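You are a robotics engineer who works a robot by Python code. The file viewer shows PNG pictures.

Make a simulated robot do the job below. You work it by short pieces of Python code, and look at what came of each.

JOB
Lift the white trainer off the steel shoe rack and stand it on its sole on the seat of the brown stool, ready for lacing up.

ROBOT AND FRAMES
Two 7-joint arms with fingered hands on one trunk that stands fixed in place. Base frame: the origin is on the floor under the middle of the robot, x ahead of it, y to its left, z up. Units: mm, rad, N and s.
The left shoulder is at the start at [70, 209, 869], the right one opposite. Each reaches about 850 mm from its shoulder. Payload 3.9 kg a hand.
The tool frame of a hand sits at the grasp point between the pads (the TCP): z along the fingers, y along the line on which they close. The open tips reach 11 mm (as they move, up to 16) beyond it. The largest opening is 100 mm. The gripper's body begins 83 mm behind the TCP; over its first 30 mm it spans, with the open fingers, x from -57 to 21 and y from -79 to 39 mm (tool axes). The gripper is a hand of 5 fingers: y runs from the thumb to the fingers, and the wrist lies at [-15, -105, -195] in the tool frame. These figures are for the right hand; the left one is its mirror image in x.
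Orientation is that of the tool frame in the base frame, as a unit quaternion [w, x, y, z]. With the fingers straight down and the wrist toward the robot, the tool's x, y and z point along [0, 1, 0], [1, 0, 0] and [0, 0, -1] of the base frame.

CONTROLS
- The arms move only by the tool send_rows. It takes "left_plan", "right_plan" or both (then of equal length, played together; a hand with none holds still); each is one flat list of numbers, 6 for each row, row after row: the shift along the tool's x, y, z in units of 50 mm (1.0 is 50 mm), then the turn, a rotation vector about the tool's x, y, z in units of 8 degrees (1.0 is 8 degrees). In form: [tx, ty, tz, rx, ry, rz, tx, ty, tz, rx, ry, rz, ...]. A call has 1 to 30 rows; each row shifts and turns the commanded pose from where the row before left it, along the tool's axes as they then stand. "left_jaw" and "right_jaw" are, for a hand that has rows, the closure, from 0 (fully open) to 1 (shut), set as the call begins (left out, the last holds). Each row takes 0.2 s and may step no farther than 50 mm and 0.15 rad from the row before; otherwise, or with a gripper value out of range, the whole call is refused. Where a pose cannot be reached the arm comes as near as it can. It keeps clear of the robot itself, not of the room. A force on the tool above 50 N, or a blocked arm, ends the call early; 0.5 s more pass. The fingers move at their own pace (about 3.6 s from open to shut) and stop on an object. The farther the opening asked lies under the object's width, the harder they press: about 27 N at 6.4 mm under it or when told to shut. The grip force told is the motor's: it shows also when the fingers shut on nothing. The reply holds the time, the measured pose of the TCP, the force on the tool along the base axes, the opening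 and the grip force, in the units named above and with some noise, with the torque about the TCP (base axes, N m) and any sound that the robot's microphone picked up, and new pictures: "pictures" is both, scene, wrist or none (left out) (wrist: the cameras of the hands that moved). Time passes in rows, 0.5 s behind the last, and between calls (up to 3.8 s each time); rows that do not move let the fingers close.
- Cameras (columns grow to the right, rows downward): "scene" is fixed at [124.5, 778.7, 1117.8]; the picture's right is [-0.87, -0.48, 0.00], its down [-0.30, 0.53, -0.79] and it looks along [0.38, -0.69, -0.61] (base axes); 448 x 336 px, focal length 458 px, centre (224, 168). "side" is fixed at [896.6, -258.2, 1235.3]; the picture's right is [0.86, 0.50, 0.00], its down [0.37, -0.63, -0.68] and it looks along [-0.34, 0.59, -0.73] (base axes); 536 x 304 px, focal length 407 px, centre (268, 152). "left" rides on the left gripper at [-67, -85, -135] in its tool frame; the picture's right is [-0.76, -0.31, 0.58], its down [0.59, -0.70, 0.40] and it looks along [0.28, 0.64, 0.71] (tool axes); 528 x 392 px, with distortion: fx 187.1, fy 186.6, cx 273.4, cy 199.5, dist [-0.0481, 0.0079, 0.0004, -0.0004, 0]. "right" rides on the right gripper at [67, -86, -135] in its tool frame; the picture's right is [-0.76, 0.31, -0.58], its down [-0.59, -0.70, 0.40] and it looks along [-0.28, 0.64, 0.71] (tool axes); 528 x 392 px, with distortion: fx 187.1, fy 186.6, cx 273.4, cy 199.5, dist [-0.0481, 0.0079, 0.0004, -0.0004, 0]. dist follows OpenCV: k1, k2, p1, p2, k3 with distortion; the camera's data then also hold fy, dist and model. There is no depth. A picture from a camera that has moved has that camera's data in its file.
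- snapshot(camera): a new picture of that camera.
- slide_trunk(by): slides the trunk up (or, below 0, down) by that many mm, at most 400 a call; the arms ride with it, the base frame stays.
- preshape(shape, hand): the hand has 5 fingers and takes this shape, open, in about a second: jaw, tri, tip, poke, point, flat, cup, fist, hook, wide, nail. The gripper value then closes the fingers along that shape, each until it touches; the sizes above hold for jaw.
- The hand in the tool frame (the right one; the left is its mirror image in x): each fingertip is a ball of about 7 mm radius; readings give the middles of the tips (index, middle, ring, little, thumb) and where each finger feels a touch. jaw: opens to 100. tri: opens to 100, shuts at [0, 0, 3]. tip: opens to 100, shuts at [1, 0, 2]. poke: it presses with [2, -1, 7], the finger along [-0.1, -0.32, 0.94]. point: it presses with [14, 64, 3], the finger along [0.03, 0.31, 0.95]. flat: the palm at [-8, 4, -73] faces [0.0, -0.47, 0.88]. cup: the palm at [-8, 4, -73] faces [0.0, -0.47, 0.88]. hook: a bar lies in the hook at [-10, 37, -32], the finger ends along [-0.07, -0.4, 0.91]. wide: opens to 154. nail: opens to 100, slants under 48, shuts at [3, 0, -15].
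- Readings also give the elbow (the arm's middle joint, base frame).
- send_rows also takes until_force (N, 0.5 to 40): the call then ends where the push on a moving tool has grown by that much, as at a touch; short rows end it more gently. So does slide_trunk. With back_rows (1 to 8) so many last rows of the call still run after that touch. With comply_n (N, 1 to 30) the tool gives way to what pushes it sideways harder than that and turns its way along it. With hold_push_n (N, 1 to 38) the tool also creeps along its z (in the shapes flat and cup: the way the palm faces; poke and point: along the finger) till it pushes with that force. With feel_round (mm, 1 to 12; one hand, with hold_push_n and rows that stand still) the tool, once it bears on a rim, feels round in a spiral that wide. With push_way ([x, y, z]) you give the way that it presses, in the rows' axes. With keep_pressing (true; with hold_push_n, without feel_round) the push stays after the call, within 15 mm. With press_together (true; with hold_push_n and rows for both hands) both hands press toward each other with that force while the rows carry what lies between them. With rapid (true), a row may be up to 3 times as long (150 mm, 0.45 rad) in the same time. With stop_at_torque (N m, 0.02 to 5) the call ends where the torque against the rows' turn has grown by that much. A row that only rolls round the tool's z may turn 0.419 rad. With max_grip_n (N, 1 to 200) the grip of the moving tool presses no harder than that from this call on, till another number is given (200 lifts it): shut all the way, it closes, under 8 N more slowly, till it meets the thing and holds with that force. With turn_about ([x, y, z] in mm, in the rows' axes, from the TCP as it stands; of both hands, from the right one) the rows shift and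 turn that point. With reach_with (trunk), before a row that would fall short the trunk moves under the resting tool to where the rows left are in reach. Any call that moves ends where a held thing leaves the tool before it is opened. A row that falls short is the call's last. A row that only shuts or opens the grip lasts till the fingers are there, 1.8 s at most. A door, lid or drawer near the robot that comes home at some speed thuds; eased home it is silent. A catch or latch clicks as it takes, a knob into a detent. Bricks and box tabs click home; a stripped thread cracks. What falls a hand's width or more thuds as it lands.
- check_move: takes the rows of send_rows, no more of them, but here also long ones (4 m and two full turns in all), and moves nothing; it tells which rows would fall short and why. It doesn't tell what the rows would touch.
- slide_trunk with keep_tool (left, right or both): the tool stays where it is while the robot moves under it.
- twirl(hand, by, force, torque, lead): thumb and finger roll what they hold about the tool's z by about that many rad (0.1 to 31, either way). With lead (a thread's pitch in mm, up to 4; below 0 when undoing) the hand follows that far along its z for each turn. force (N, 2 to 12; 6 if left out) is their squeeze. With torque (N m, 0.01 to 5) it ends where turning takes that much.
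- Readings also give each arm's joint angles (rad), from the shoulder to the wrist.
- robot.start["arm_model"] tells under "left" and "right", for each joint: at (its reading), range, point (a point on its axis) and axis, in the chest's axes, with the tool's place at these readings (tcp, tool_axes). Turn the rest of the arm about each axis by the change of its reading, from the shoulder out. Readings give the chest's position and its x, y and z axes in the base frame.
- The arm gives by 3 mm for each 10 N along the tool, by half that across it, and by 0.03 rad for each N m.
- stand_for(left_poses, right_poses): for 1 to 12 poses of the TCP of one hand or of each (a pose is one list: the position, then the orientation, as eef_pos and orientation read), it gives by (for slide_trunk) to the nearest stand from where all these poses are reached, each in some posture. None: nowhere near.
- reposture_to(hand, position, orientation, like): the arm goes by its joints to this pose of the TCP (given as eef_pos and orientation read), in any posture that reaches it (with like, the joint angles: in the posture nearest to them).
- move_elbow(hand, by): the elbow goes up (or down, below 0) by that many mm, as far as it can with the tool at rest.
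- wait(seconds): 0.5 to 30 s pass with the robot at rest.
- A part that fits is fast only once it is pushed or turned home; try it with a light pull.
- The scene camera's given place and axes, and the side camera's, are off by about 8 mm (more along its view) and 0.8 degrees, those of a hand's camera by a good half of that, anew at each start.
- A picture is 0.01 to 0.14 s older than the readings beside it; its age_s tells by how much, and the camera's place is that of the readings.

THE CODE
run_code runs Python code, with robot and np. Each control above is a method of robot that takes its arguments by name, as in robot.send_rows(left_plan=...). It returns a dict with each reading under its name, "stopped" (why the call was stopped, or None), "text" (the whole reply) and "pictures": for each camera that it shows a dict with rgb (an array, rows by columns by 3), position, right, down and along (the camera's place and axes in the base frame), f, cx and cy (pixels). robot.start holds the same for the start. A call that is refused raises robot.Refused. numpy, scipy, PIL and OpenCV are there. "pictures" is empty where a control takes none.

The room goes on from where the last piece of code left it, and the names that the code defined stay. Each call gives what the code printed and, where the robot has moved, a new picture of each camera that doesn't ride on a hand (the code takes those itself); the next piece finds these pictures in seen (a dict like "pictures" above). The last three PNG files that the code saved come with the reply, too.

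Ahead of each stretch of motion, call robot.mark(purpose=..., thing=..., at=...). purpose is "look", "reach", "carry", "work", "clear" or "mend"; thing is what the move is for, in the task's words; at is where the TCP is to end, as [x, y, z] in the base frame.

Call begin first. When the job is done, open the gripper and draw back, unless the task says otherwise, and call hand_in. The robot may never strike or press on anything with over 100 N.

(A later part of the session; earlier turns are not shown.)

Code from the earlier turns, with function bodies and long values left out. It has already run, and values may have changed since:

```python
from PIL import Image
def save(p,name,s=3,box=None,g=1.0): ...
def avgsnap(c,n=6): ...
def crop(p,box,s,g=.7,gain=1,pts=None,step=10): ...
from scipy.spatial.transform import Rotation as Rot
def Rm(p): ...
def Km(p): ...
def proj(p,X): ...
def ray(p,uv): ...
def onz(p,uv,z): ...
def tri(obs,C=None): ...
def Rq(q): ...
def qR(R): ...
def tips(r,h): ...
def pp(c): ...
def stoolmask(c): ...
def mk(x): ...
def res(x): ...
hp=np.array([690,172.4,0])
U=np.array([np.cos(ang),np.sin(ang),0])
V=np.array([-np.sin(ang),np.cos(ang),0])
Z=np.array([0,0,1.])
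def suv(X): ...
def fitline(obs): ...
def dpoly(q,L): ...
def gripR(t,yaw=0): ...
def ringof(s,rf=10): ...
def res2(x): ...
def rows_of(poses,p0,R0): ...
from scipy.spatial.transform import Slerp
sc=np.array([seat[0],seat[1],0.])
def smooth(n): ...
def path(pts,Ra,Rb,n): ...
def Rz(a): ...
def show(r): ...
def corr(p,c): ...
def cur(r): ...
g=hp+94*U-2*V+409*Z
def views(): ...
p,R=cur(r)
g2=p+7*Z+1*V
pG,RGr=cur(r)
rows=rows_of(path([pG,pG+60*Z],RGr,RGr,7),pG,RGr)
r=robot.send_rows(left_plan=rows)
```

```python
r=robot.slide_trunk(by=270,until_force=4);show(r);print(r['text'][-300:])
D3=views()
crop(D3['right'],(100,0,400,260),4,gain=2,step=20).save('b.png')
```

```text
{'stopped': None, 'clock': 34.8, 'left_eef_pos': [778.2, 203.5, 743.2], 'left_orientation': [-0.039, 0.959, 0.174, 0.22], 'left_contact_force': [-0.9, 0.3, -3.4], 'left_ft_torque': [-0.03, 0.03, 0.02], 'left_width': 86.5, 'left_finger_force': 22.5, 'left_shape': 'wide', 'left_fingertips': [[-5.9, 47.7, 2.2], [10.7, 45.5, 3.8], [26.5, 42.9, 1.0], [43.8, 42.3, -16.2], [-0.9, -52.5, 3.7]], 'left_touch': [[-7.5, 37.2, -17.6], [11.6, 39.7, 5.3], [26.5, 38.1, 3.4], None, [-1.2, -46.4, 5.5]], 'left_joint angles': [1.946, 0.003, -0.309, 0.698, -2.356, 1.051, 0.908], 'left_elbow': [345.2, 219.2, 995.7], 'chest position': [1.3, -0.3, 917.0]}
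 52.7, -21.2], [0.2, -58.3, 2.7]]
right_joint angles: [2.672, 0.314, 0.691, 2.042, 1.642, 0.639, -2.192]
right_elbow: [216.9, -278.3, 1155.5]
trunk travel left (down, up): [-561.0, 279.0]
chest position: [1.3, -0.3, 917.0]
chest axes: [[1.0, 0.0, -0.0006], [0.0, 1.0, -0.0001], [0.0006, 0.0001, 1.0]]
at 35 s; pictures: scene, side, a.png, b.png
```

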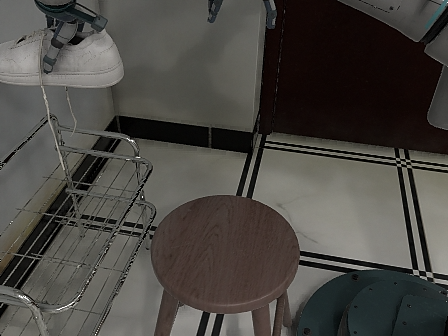

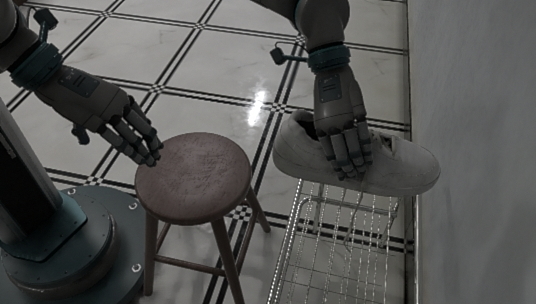

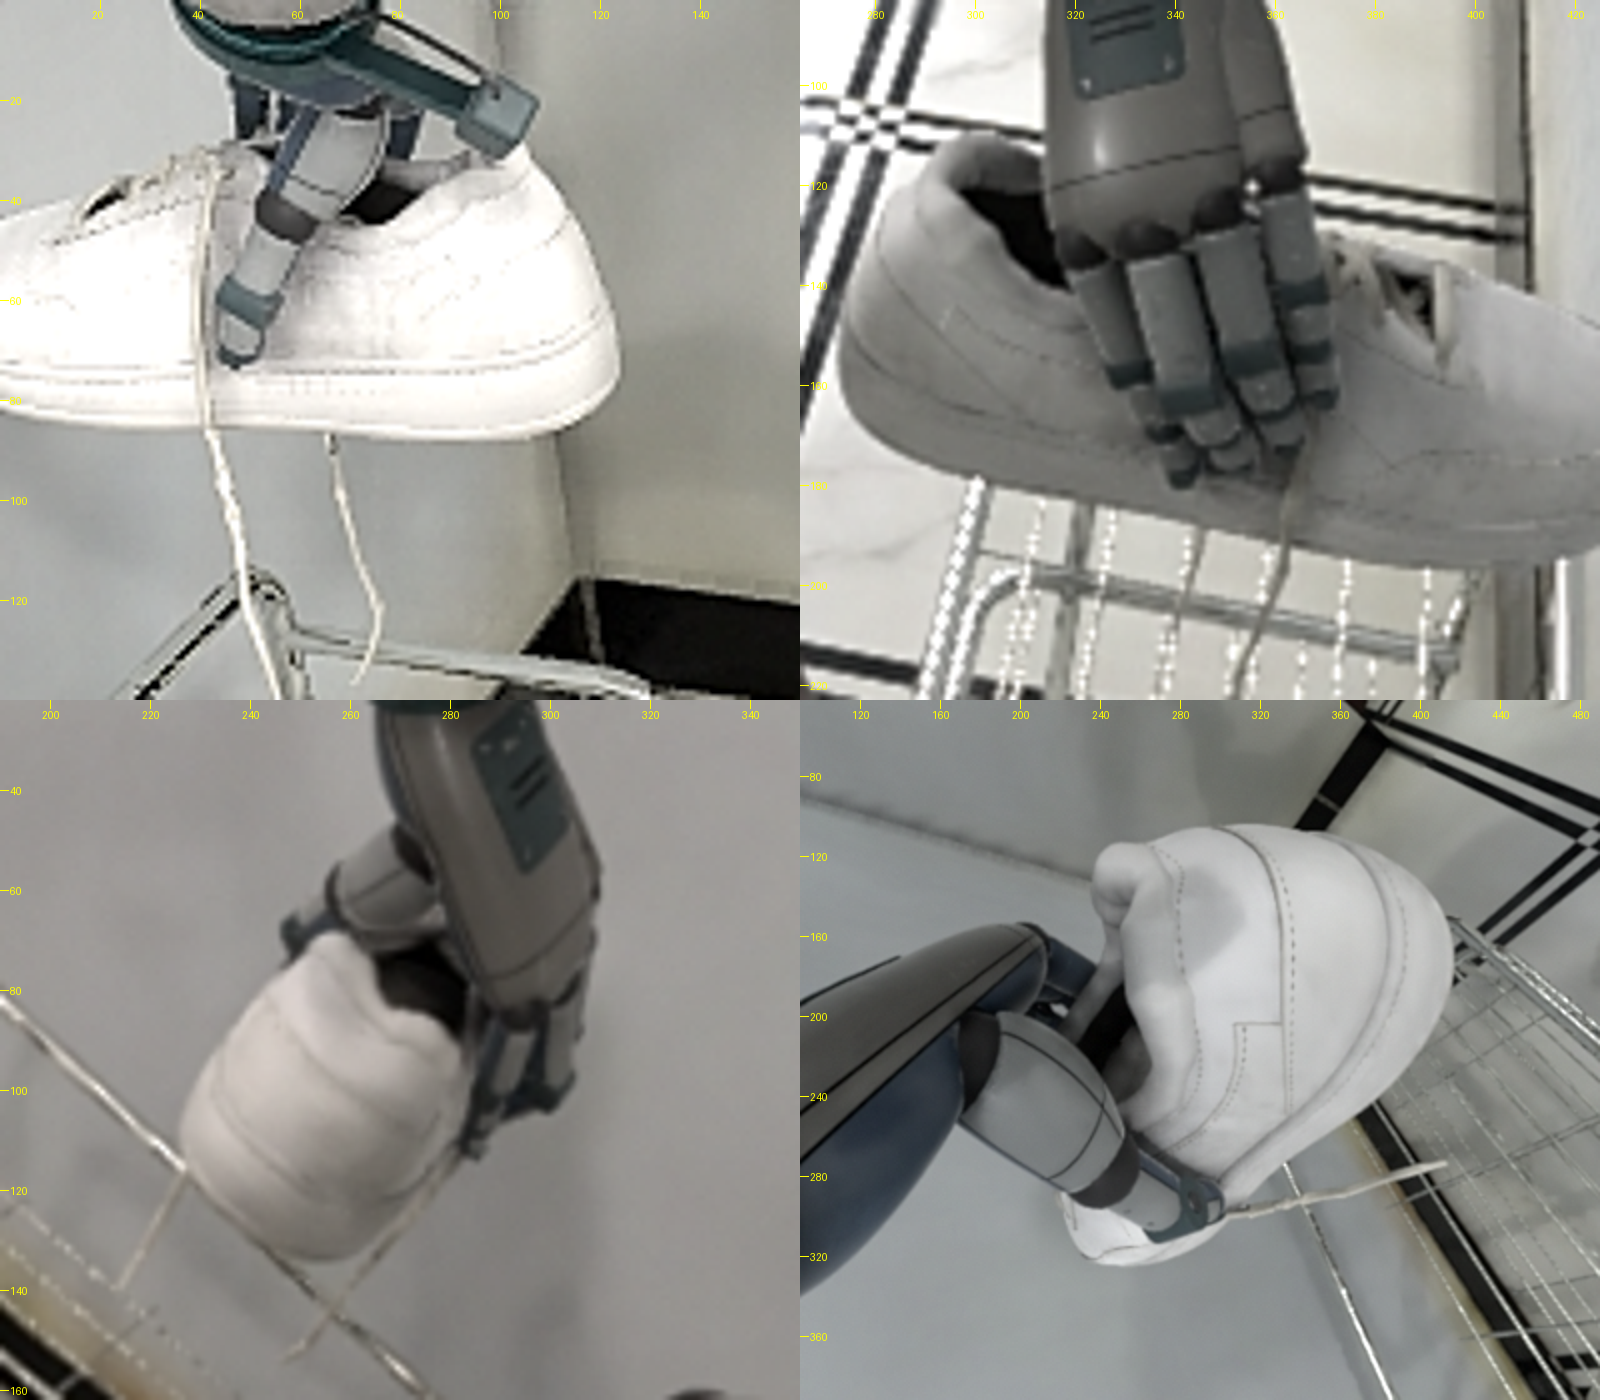

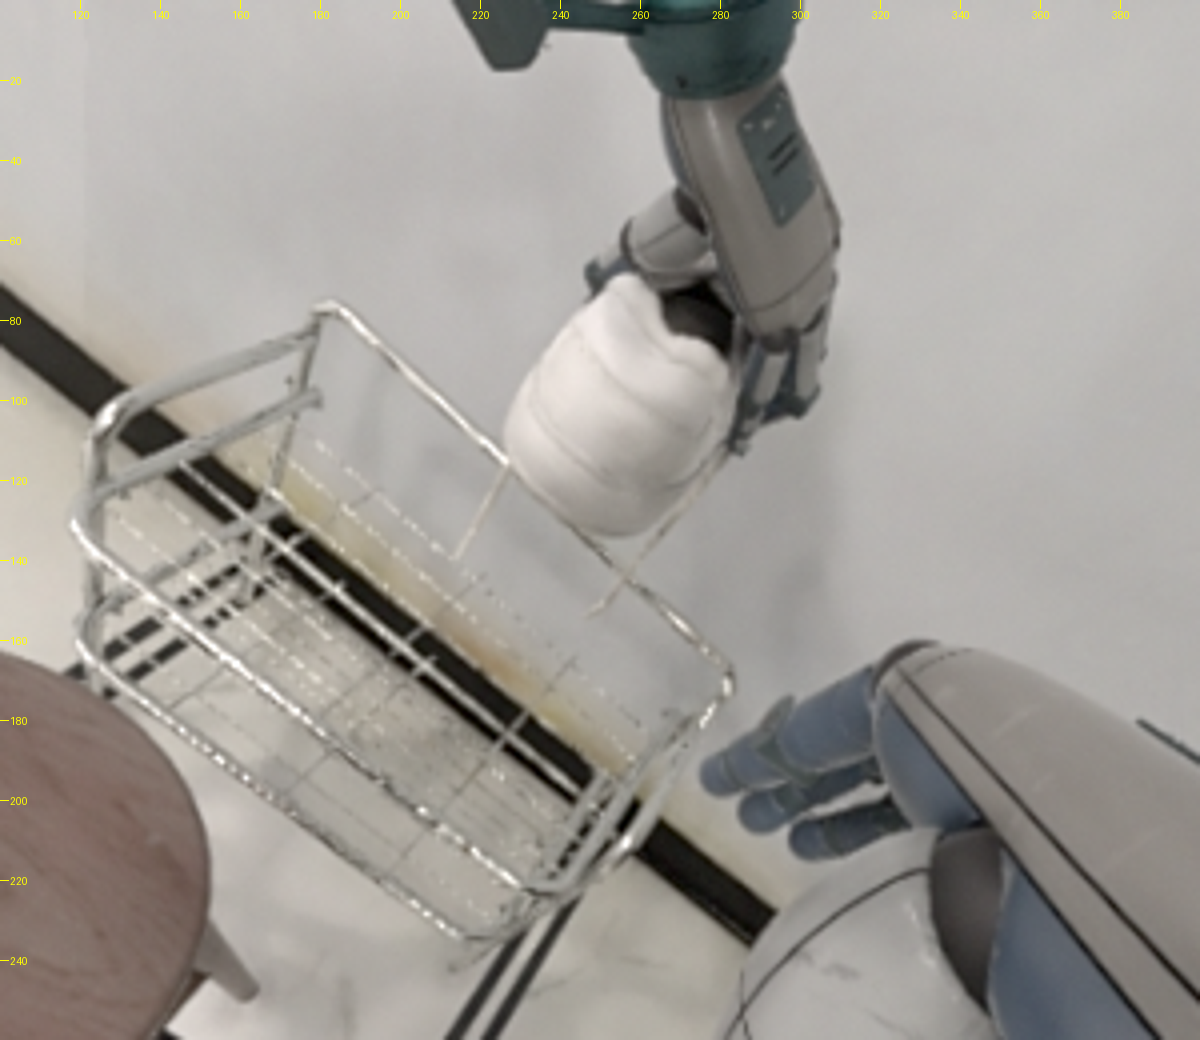

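```python
p,R=cur(r);pt=suv(p);print(pt)
edgeS=[(a/5,b/5) for a,b in [(0,418),(50,423),(100,426),(200,428),(300,433),(400,438),(480,441),(540,436),(590,420)]]
edgeW=[(90+(a-800)/2,42+(b-700)/2) for a,b in [(1100,1263),(1150,1263),(1200,1243),(1235,1205),(1262,1175),(1300,1150),(1350,1115),(1400,1070),(1435,1020)]]
for uv in edgeS:
    zz_=np.arange(660,730,.5);e=[dpoly(proj(D3['left'],onz(D3['scene'],uv,z))[0],edgeW) for z in zz_]
    print('L',suv(onz(D3['scene'],uv,zz_[np.argmin(e)]))-pt,round(min(e),1))
for a,b in [(880,445),(940,472),(1040,495),(1140,518),(1240,542),(1340,558),(1440,567),(1540,562)]:
    uv=(265+(a-800)/5,83+b/5);print('R',[suv(onz(D3['side'],uv,pt[2]+dz))-pt for dz in(-40,-50,-60)])
for o in [dict(scene=(71,136),right=(247,154),side=(348,245)),dict(left=(413,273.5),right=(214,139))]:
    X_,e=tri(o,D3);print(suv(X_)-pt,e)
X_,e=tri(dict(scene=(18,41),side=(393,142)),D3);print('bar',suv(X_)-pt,e)
X_,e=tri(dict(scene=(100,28),side=(292,116),right=(263,85)),D3);print('heel',suv(X_)-pt,e)
crop(D3['side'],(260,90,460,270),6,gain=2,step=20).save('b.png')
```

```text
[ 93.5   -1.92 743.2 ]
L [112.01  46.11 -47.2 ] 0.1
L [ 89.66  49.03 -45.7 ] 0.0
L [ 68.89  49.62 -44.7 ] 0.3
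L [ 30.78  45.27 -44.2 ] 0.1
L [ -8.75  44.03 -43.2 ] 0.2
L [-49.73  46.28 -40.2 ] 0.2
L [-79.42  42.34 -40.7 ] 0.0
L [-98.96  31.96 -42.2 ] 20.0
L [-113.02   15.42  -42.7 ] 52.2
R [array([-102.53,  -23.94,  -40.  ]), array([-103.53,  -15.49,  -50.  ]), array([-104.53,   -7.05,  -60.  ])]
R [array([-80.95, -32.17, -40.  ]), array([-81.54, -23.88, -50.  ]), array([-82.13, -15.6 , -60.  ])]
R [array([-46.97, -36.22, -40.  ]), array([-46.91, -28.01, -50.  ]), array([-46.86, -19.8 , -60.  ])]
R [array([-13.64, -40.19, -40.  ]), array([-12.95, -32.05, -50.  ]), array([-12.27, -23.92, -60.  ])]
R [array([ 19.07, -44.5 , -40.  ]), array([ 20.37, -36.44, -50.  ]), array([ 21.68, -28.39, -60.  ])]
R [array([ 51.14, -45.45, -40.  ]), array([ 53.05, -37.41, -50.  ]), array([ 54.97, -29.38, -60.  ])]
R [array([ 82.9 , -43.53, -40.  ]), array([ 85.42, -35.46, -50.  ]), array([ 87.93, -27.39, -60.  ])]
R [array([114.82, -35.87, -40.  ]), array([117.95, -27.66, -50.  ]), array([121.07, -19.44, -60.  ])]
[  37.07  -42.39 -215.92] {'scene': array([ 0.9, -1.2]), 'right': array([-1.5, -1.4]), 'side': array([0.3, 2.4])}
[  18.43   54.84 -236.81] {'left': array([1. , 0.5]), 'right': array([0.4, 0.1])}
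bar [71.05 12.75 27.35] {'scene': array([0.7, 0.3]), 'side': array([ 0.7, -0.4])}
heel [-93.88   9.91  55.93] {'scene': array([2. , 4.5]), 'side': array([-0.8,  1.2]), 'right': array([ 4. , -5.1])}
at 35 s; pictures: b.png
```

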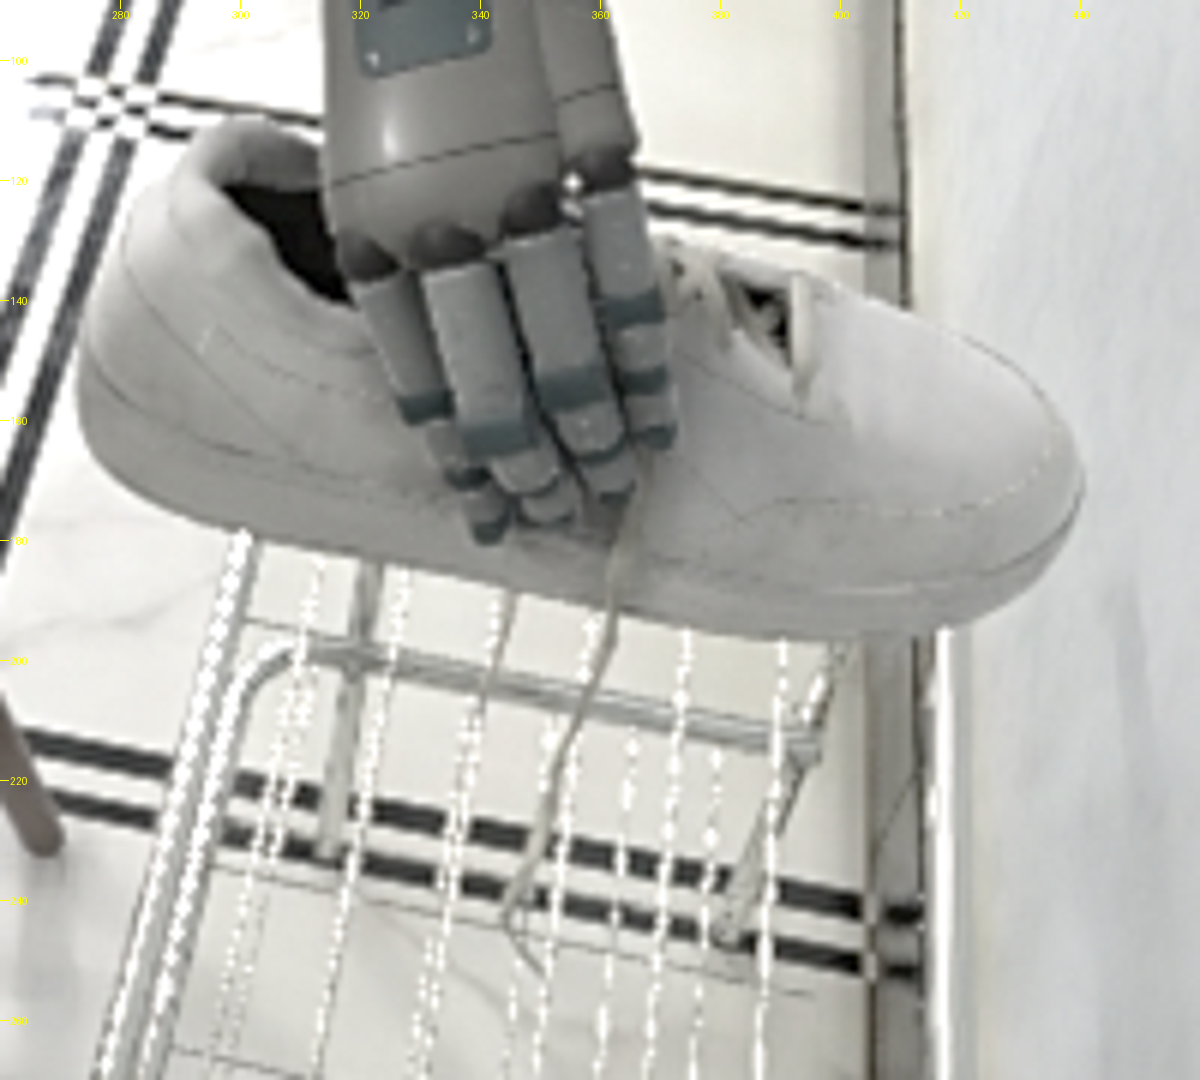

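```python
yaw=-30
Rc=Rz(yaw)@Rot.from_rotvec(np.radians(3)*-V+np.radians(1.5)*U).as_matrix()
RP=Rc@R;U2=Rz(yaw)@U;V2=Rz(yaw)@V
place=sc-19.5*U2-5*V2+(471+44)*Z
above=place+18*Z
n=28
pts=[p,p+np.array([-150,-10,0]),above+260*U2+15*Z,above+150*U2+8*Z,above]
PP=path(pts,R,RP,n);sl=Slerp([0,1],Rot.from_matrix([R,RP]));ss=np.r_[smooth(17),np.ones(n-17)]
PP=[(q,sl(s).as_matrix()) for (q,_),s in zip(PP,ss)]
print(np.array([q for q,_ in PP]).round())
rows=rows_of(PP,p,R)
print(robot.check_move(left_plan=rows)['text'])
print(robot.check_move(left_plan=rows_of(PP+[(place,RP),(place+140*Z,RP)],p,R))['text'])
```

```text
[[776. 203. 743.]
 [770. 203. 743.]
 [760. 202. 742.]
 [748. 201. 740.]
 [733. 200. 736.]
 [718. 199. 729.]
 [703. 197. 720.]
 [687. 196. 708.]
 [671. 195. 694.]
 [656. 194. 678.]
 [641. 193. 660.]
 [626. 192. 642.]
 [610. 192. 623.]
 [593. 193. 606.]
 [576. 194. 591.]
 [558. 196. 577.]
 [539. 198. 566.]
 [518. 200. 556.]
 [498. 203. 549.]
 [477. 207. 544.]
 [456. 210. 540.]
 [437. 213. 538.]
 [418. 216. 536.]
 [402. 218. 535.]
 [389. 221. 534.]
 [379. 222. 533.]
 [373. 223. 533.]
 [370. 224. 533.]]
every row is in reach
left fingertips at the last pose, as now bent (base frame): [[358.0, 179.0, 528.0], [374.0, 178.0, 535.0], [387.0, 178.0, 545.0], [392.0, 176.0, 568.0], [379.0, 276.0, 531.0]]
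every row is in reach
left fingertips at the last pose, as now bent (base frame): [[358.0, 179.0, 650.0], [374.0, 178.0, 657.0], [387.0, 178.0, 667.0], [392.0, 176.0, 690.0], [379.0, 275.0, 653.0]]
at 35 s; pictures: scene, side
```

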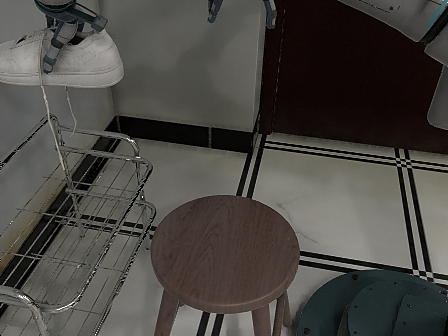

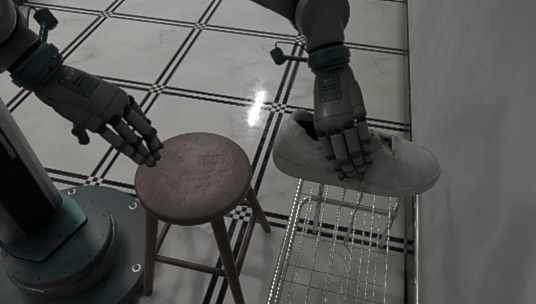

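```python
robot.mark(purpose='carry',thing='white trainer',at=[float(v) for v in place])
r=robot.send_rows(left_plan=rows);show(r)
D4=views()
```

```text
{'stopped': None, 'clock': 40.8, 'left_eef_pos': [370.3, 225.4, 535.6], 'left_orientation': [0.007, 0.965, -0.08, 0.25], 'left_contact_force': [-0.4, -0.8, -4.0], 'left_ft_torque': [-0.03, -0.02, 0.0], 'left_width': 86.6, 'left_finger_force': 21.8, 'left_shape': 'wide', 'left_fingertips': [[-5.9, 47.7, 2.2], [10.7, 45.5, 3.8], [26.9, 41.8, 0.4], [43.8, 42.3, -16.2], [-2.7, -51.7, 3.9]], 'left_touch': [[-7.6, 37.0, -15.8], [10.9, 39.4, 4.9], [26.6, 37.5, 2.5], None, [-1.2, -47.0, 5.7]], 'left_joint angles': [2.349, 0.84, -0.209, 2.208, -2.098, 0.449, -0.801], 'left_elbow': [223.0, 425.8, 1030.7], "left joints allow a turn about the tool's z of": [1.745, -3.665], 'chest position': [1.1, 0.4, 918.8]}
at 42 s; pictures: scene, side, a.png
```

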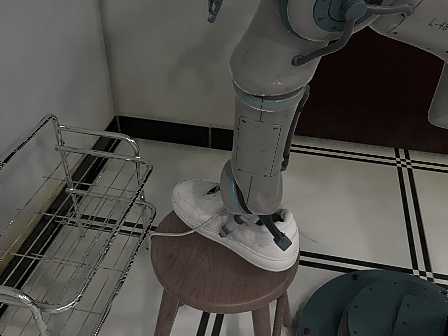

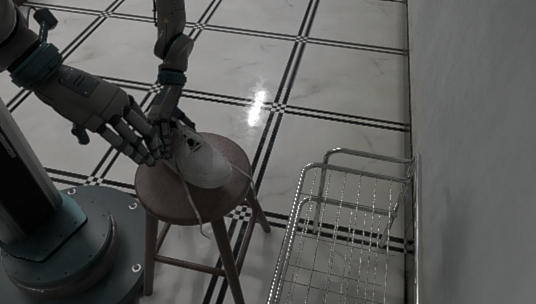

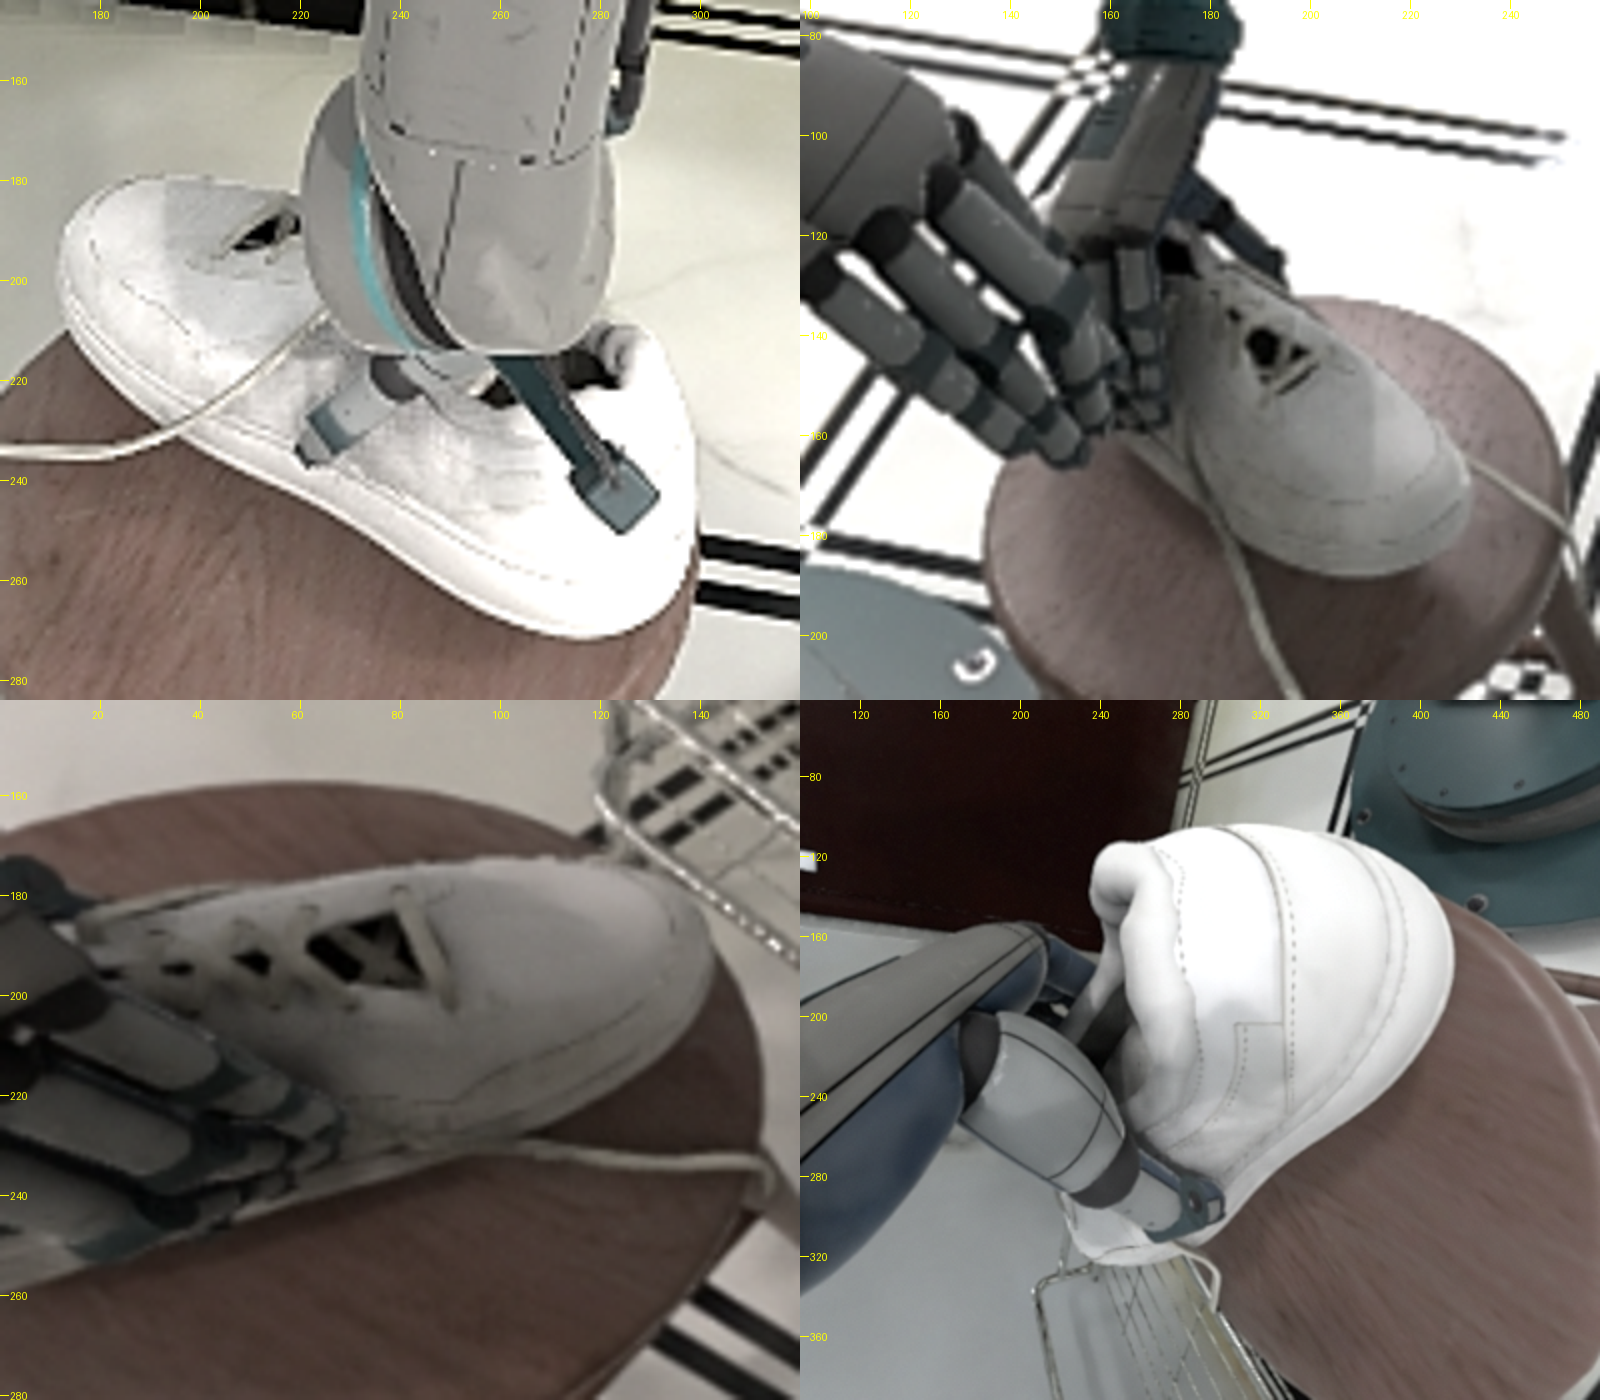

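```python
def s2(X): return np.array([(X-sc)@U2,(X-sc)@V2,X[2]])
toe=s2(onz(D4['right'],(142.5,191),520));heel=s2(onz(D4['left'],(395,125),500))
print(toe,heel,s2(tri(dict(scene=(210,190),side=(196,148.5),right=(84,190)),D4)[0]))
for c,uv in [('right',(152.5,222)),('right',(140,190)),('left',(430,151)),('left',(470,180))]:
    q=s2(onz(D4[c],uv,465));print(c,q,np.hypot(*q[:2]))
p,R=cur(r)
if abs(toe[0]+heel[0])<30:
    tgt=place-8*Z
    rows=rows_of([(p+(tgt-p)*k/14,R) for k in range(1,15)],p,R)
    r=robot.send_rows(left_plan=rows,until_force=3);show(r)
    D5=views()
```

```text
[134.14 -12.07 520.  ] [-137.39   -1.13  500.  ] [ 48.    -1.23 560.55]
right [136.05 -67.44 465.  ] 151.84995668187267
right [142.83  15.02 465.  ] 143.62219406482765
left [-134.41   11.04  465.  ] 134.8587458600773
left [-133.58   41.06  465.  ] 139.75057058618583
{'stopped': None, 'clock': 44.6, 'left_eef_pos': [369.5, 222.5, 505.0], 'left_orientation': [0.006, 0.965, -0.08, 0.249], 'left_contact_force': [0.1, 0.5, -2.7], 'left_ft_torque': [-0.03, 0.03, -0.02], 'left_width': 86.6, 'left_finger_force': 22.2, 'left_shape': 'wide', 'left_fingertips': [[-5.9, 47.7, 2.2], [10.7, 45.5, 3.8], [26.9, 41.8, 0.4], [43.8, 42.3, -16.2], [-2.7, -51.7, 3.9]], 'left_touch': [[-7.8, 36.5, -15.4], [10.9, 40.7, 5.3], [27.0, 36.2, 2.6], None, [-1.6, -47.6, 5.3]], 'left_joint angles': [2.21, 0.908, -0.115, 2.143, -2.072, 0.41, -0.862], 'left_elbow': [228.6, 435.7, 996.3], "left joints allow a turn about the tool's z of": [1.745, -3.665], 'chest position': [1.3, 0.4, 918.8]}
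at 45 s; pictures: scene, side, a.png
```

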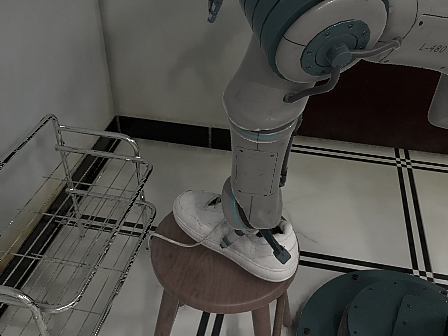

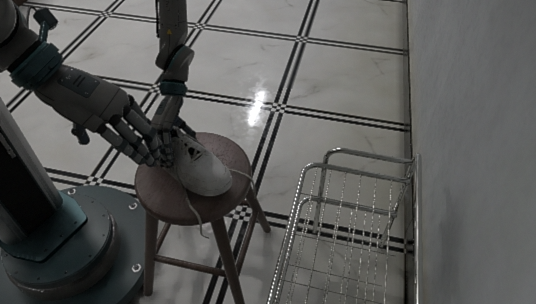

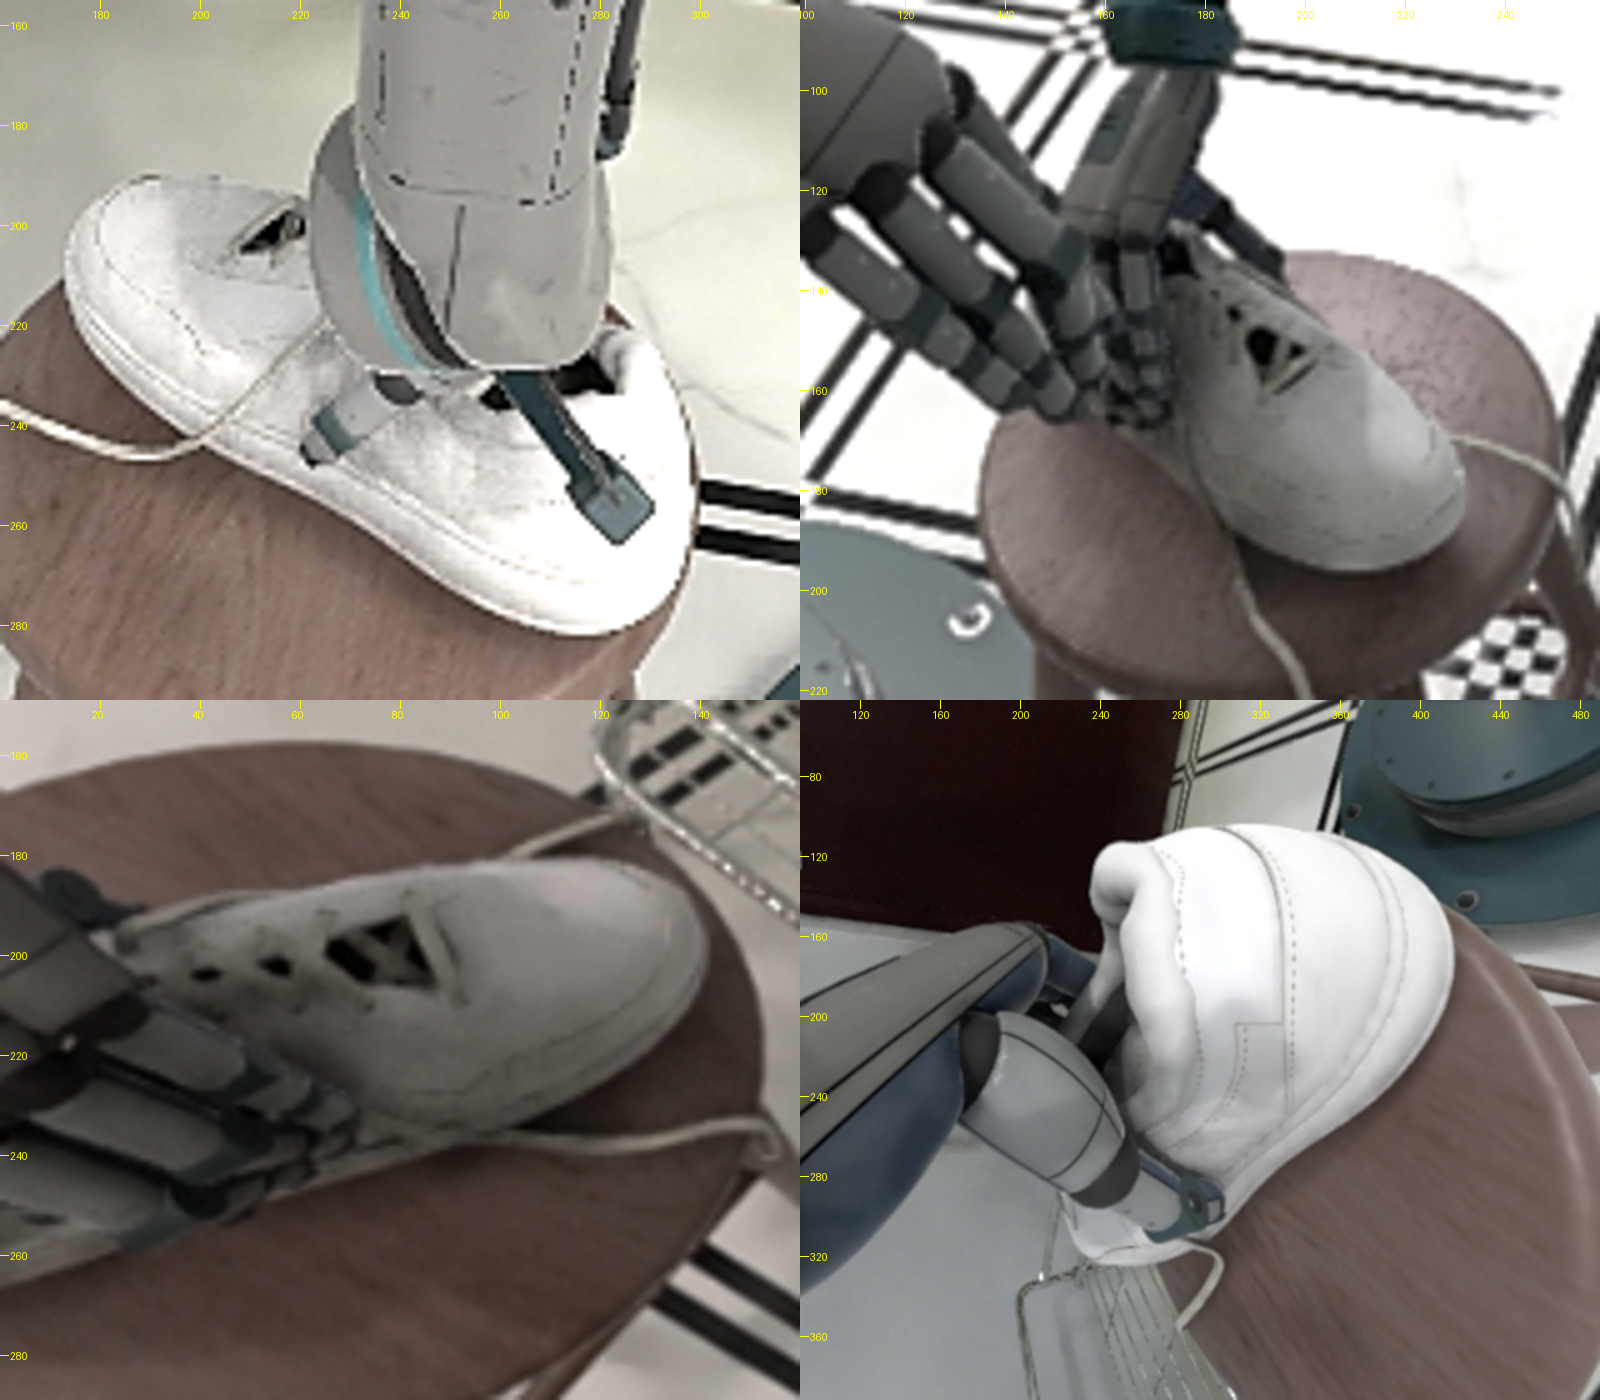

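```python
p,R=cur(r)
robot.mark(purpose='carry',thing='white trainer',at=[float(v) for v in p-8*Z])
rows=rows_of([(p-1.5*k*Z,R) for k in range(1,15)],p,R)
r=robot.send_rows(left_plan=rows,until_force=3);show(r)
D5=views()
```

```text
{'stopped': "stopped in row 12 (left hand): the force on the tool changed by as much as was asked; the commanded pose now lies on the row's line, as far along as the tool got", 'clock': 47.5, 'left_eef_pos': [370.3, 221.6, 492.6], 'left_orientation': [0.008, 0.965, -0.081, 0.248], 'left_contact_force': [0.1, 1.2, -2.7], 'left_ft_torque': [-0.03, 0.08, -0.06], 'left_width': 86.7, 'left_finger_force': 22.2, 'left_shape': 'wide', 'left_fingertips': [[-5.9, 47.7, 2.2], [11.4, 44.8, 3.1], [26.9, 41.8, 0.4], [43.6, 41.9, -16.2], [-2.7, -51.7, 3.9]], 'left_touch': [[-7.5, 38.0, -14.5], [10.3, 39.6, 5.4], [26.8, 36.5, 2.4], None, [-1.9, -46.0, 5.3]], 'left_joint angles': [2.131, 0.932, -0.056, 2.105, -2.077, 0.398, -0.869], 'left_elbow': [231.0, 439.4, 985.1], "left joints allow a turn about the tool's z of": [1.745, -6.283], 'chest position': [1.1, 0.3, 918.9]}
at 48 s; pictures: scene, side, a.png
```

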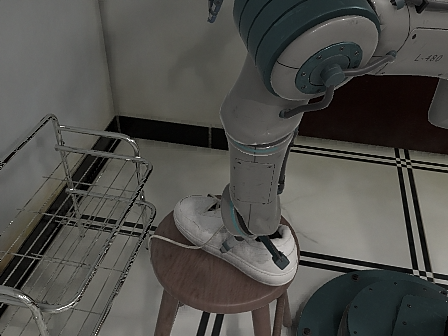

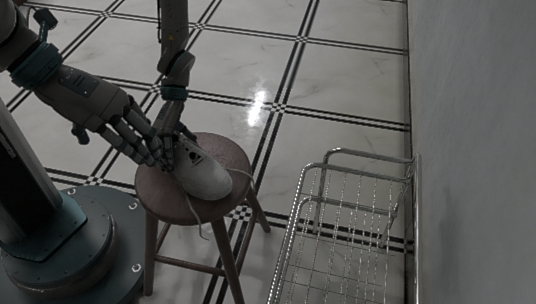

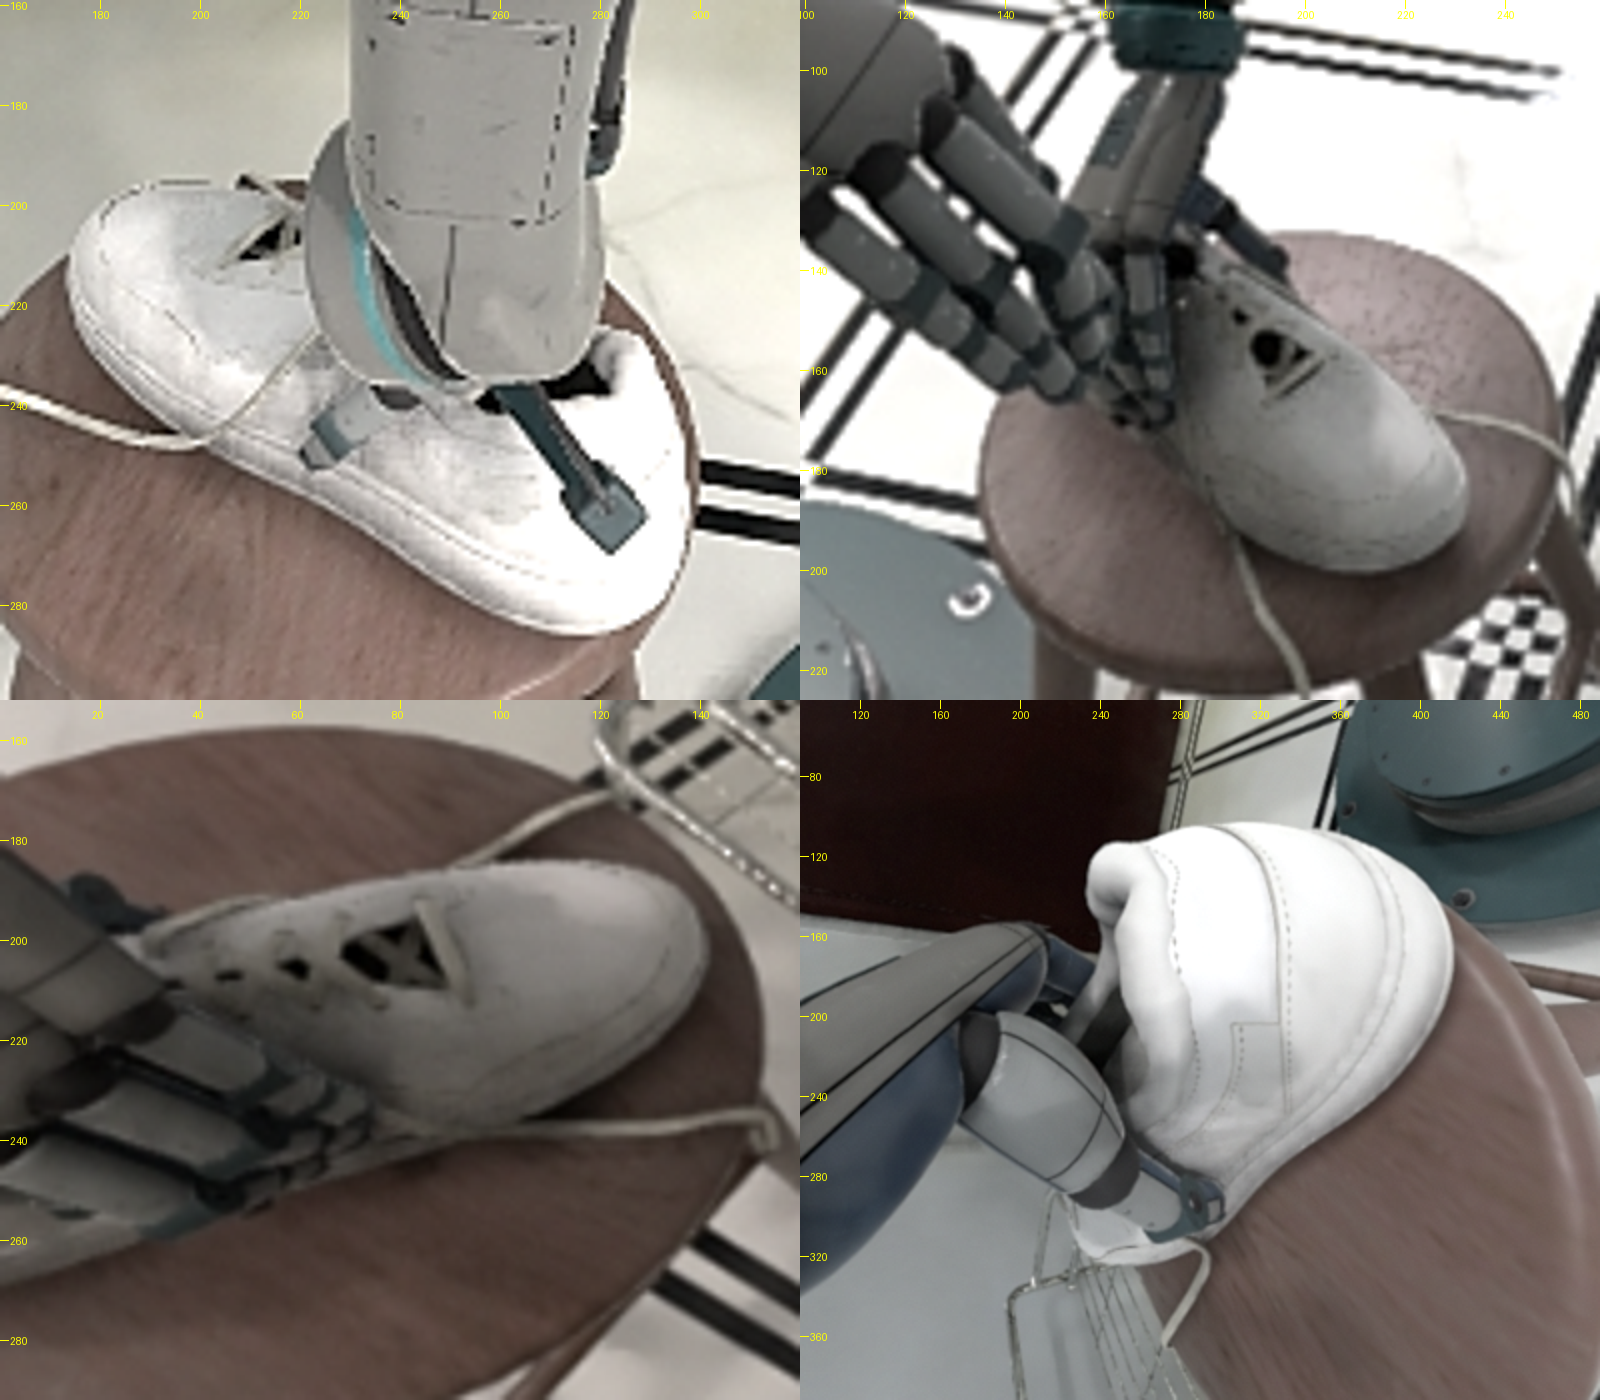

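```python
p,R=cur(r)
piv=p-90*U2-42*Z
PP=[]
for k in range(1,9):
    Q=Rot.from_rotvec(np.radians(.3*k)*V2).as_matrix();PP.append((piv+Q@(p-piv)-.2*k*Z,Q@R))
robot.mark(purpose='carry',thing='white trainer',at=[float(v) for v in PP[-1][0]])
r=robot.send_rows(left_plan=rows_of(PP,p,R),until_force=4.5);show(r)
D6=views()
```

```text
{'stopped': "stopped in row 3 (left hand): the force on the tool changed by as much as was asked; the commanded pose now lies on the row's line, as far along as the tool got", 'clock': 48.7, 'left_eef_pos': [370.0, 221.4, 492.3], 'left_orientation': [0.009, 0.966, -0.081, 0.246], 'left_contact_force': [-0.2, -0.5, -1.6], 'left_ft_torque': [-0.06, 0.08, -0.01], 'left_width': 86.7, 'left_finger_force': 21.6, 'left_shape': 'wide', 'left_fingertips': [[-5.9, 47.7, 2.2], [11.4, 44.8, 3.1], [28.5, 41.5, 1.6], [43.6, 41.9, -16.2], [-2.7, -51.7, 3.9]], 'left_touch': [[-7.0, 38.4, -13.1], [11.3, 40.0, 4.9], [27.1, 36.5, 3.2], None, [-2.1, -46.5, 3.9]], 'left_joint angles': [2.128, 0.922, -0.058, 2.101, -2.084, 0.41, -0.86], 'left_elbow': [232.2, 440.5, 985.7], "left joints allow a turn about the tool's z of": [1.745, -6.283], 'chest position': [1.1, 0.3, 918.9]}
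at 49 s; pictures: scene, side, a.png
```

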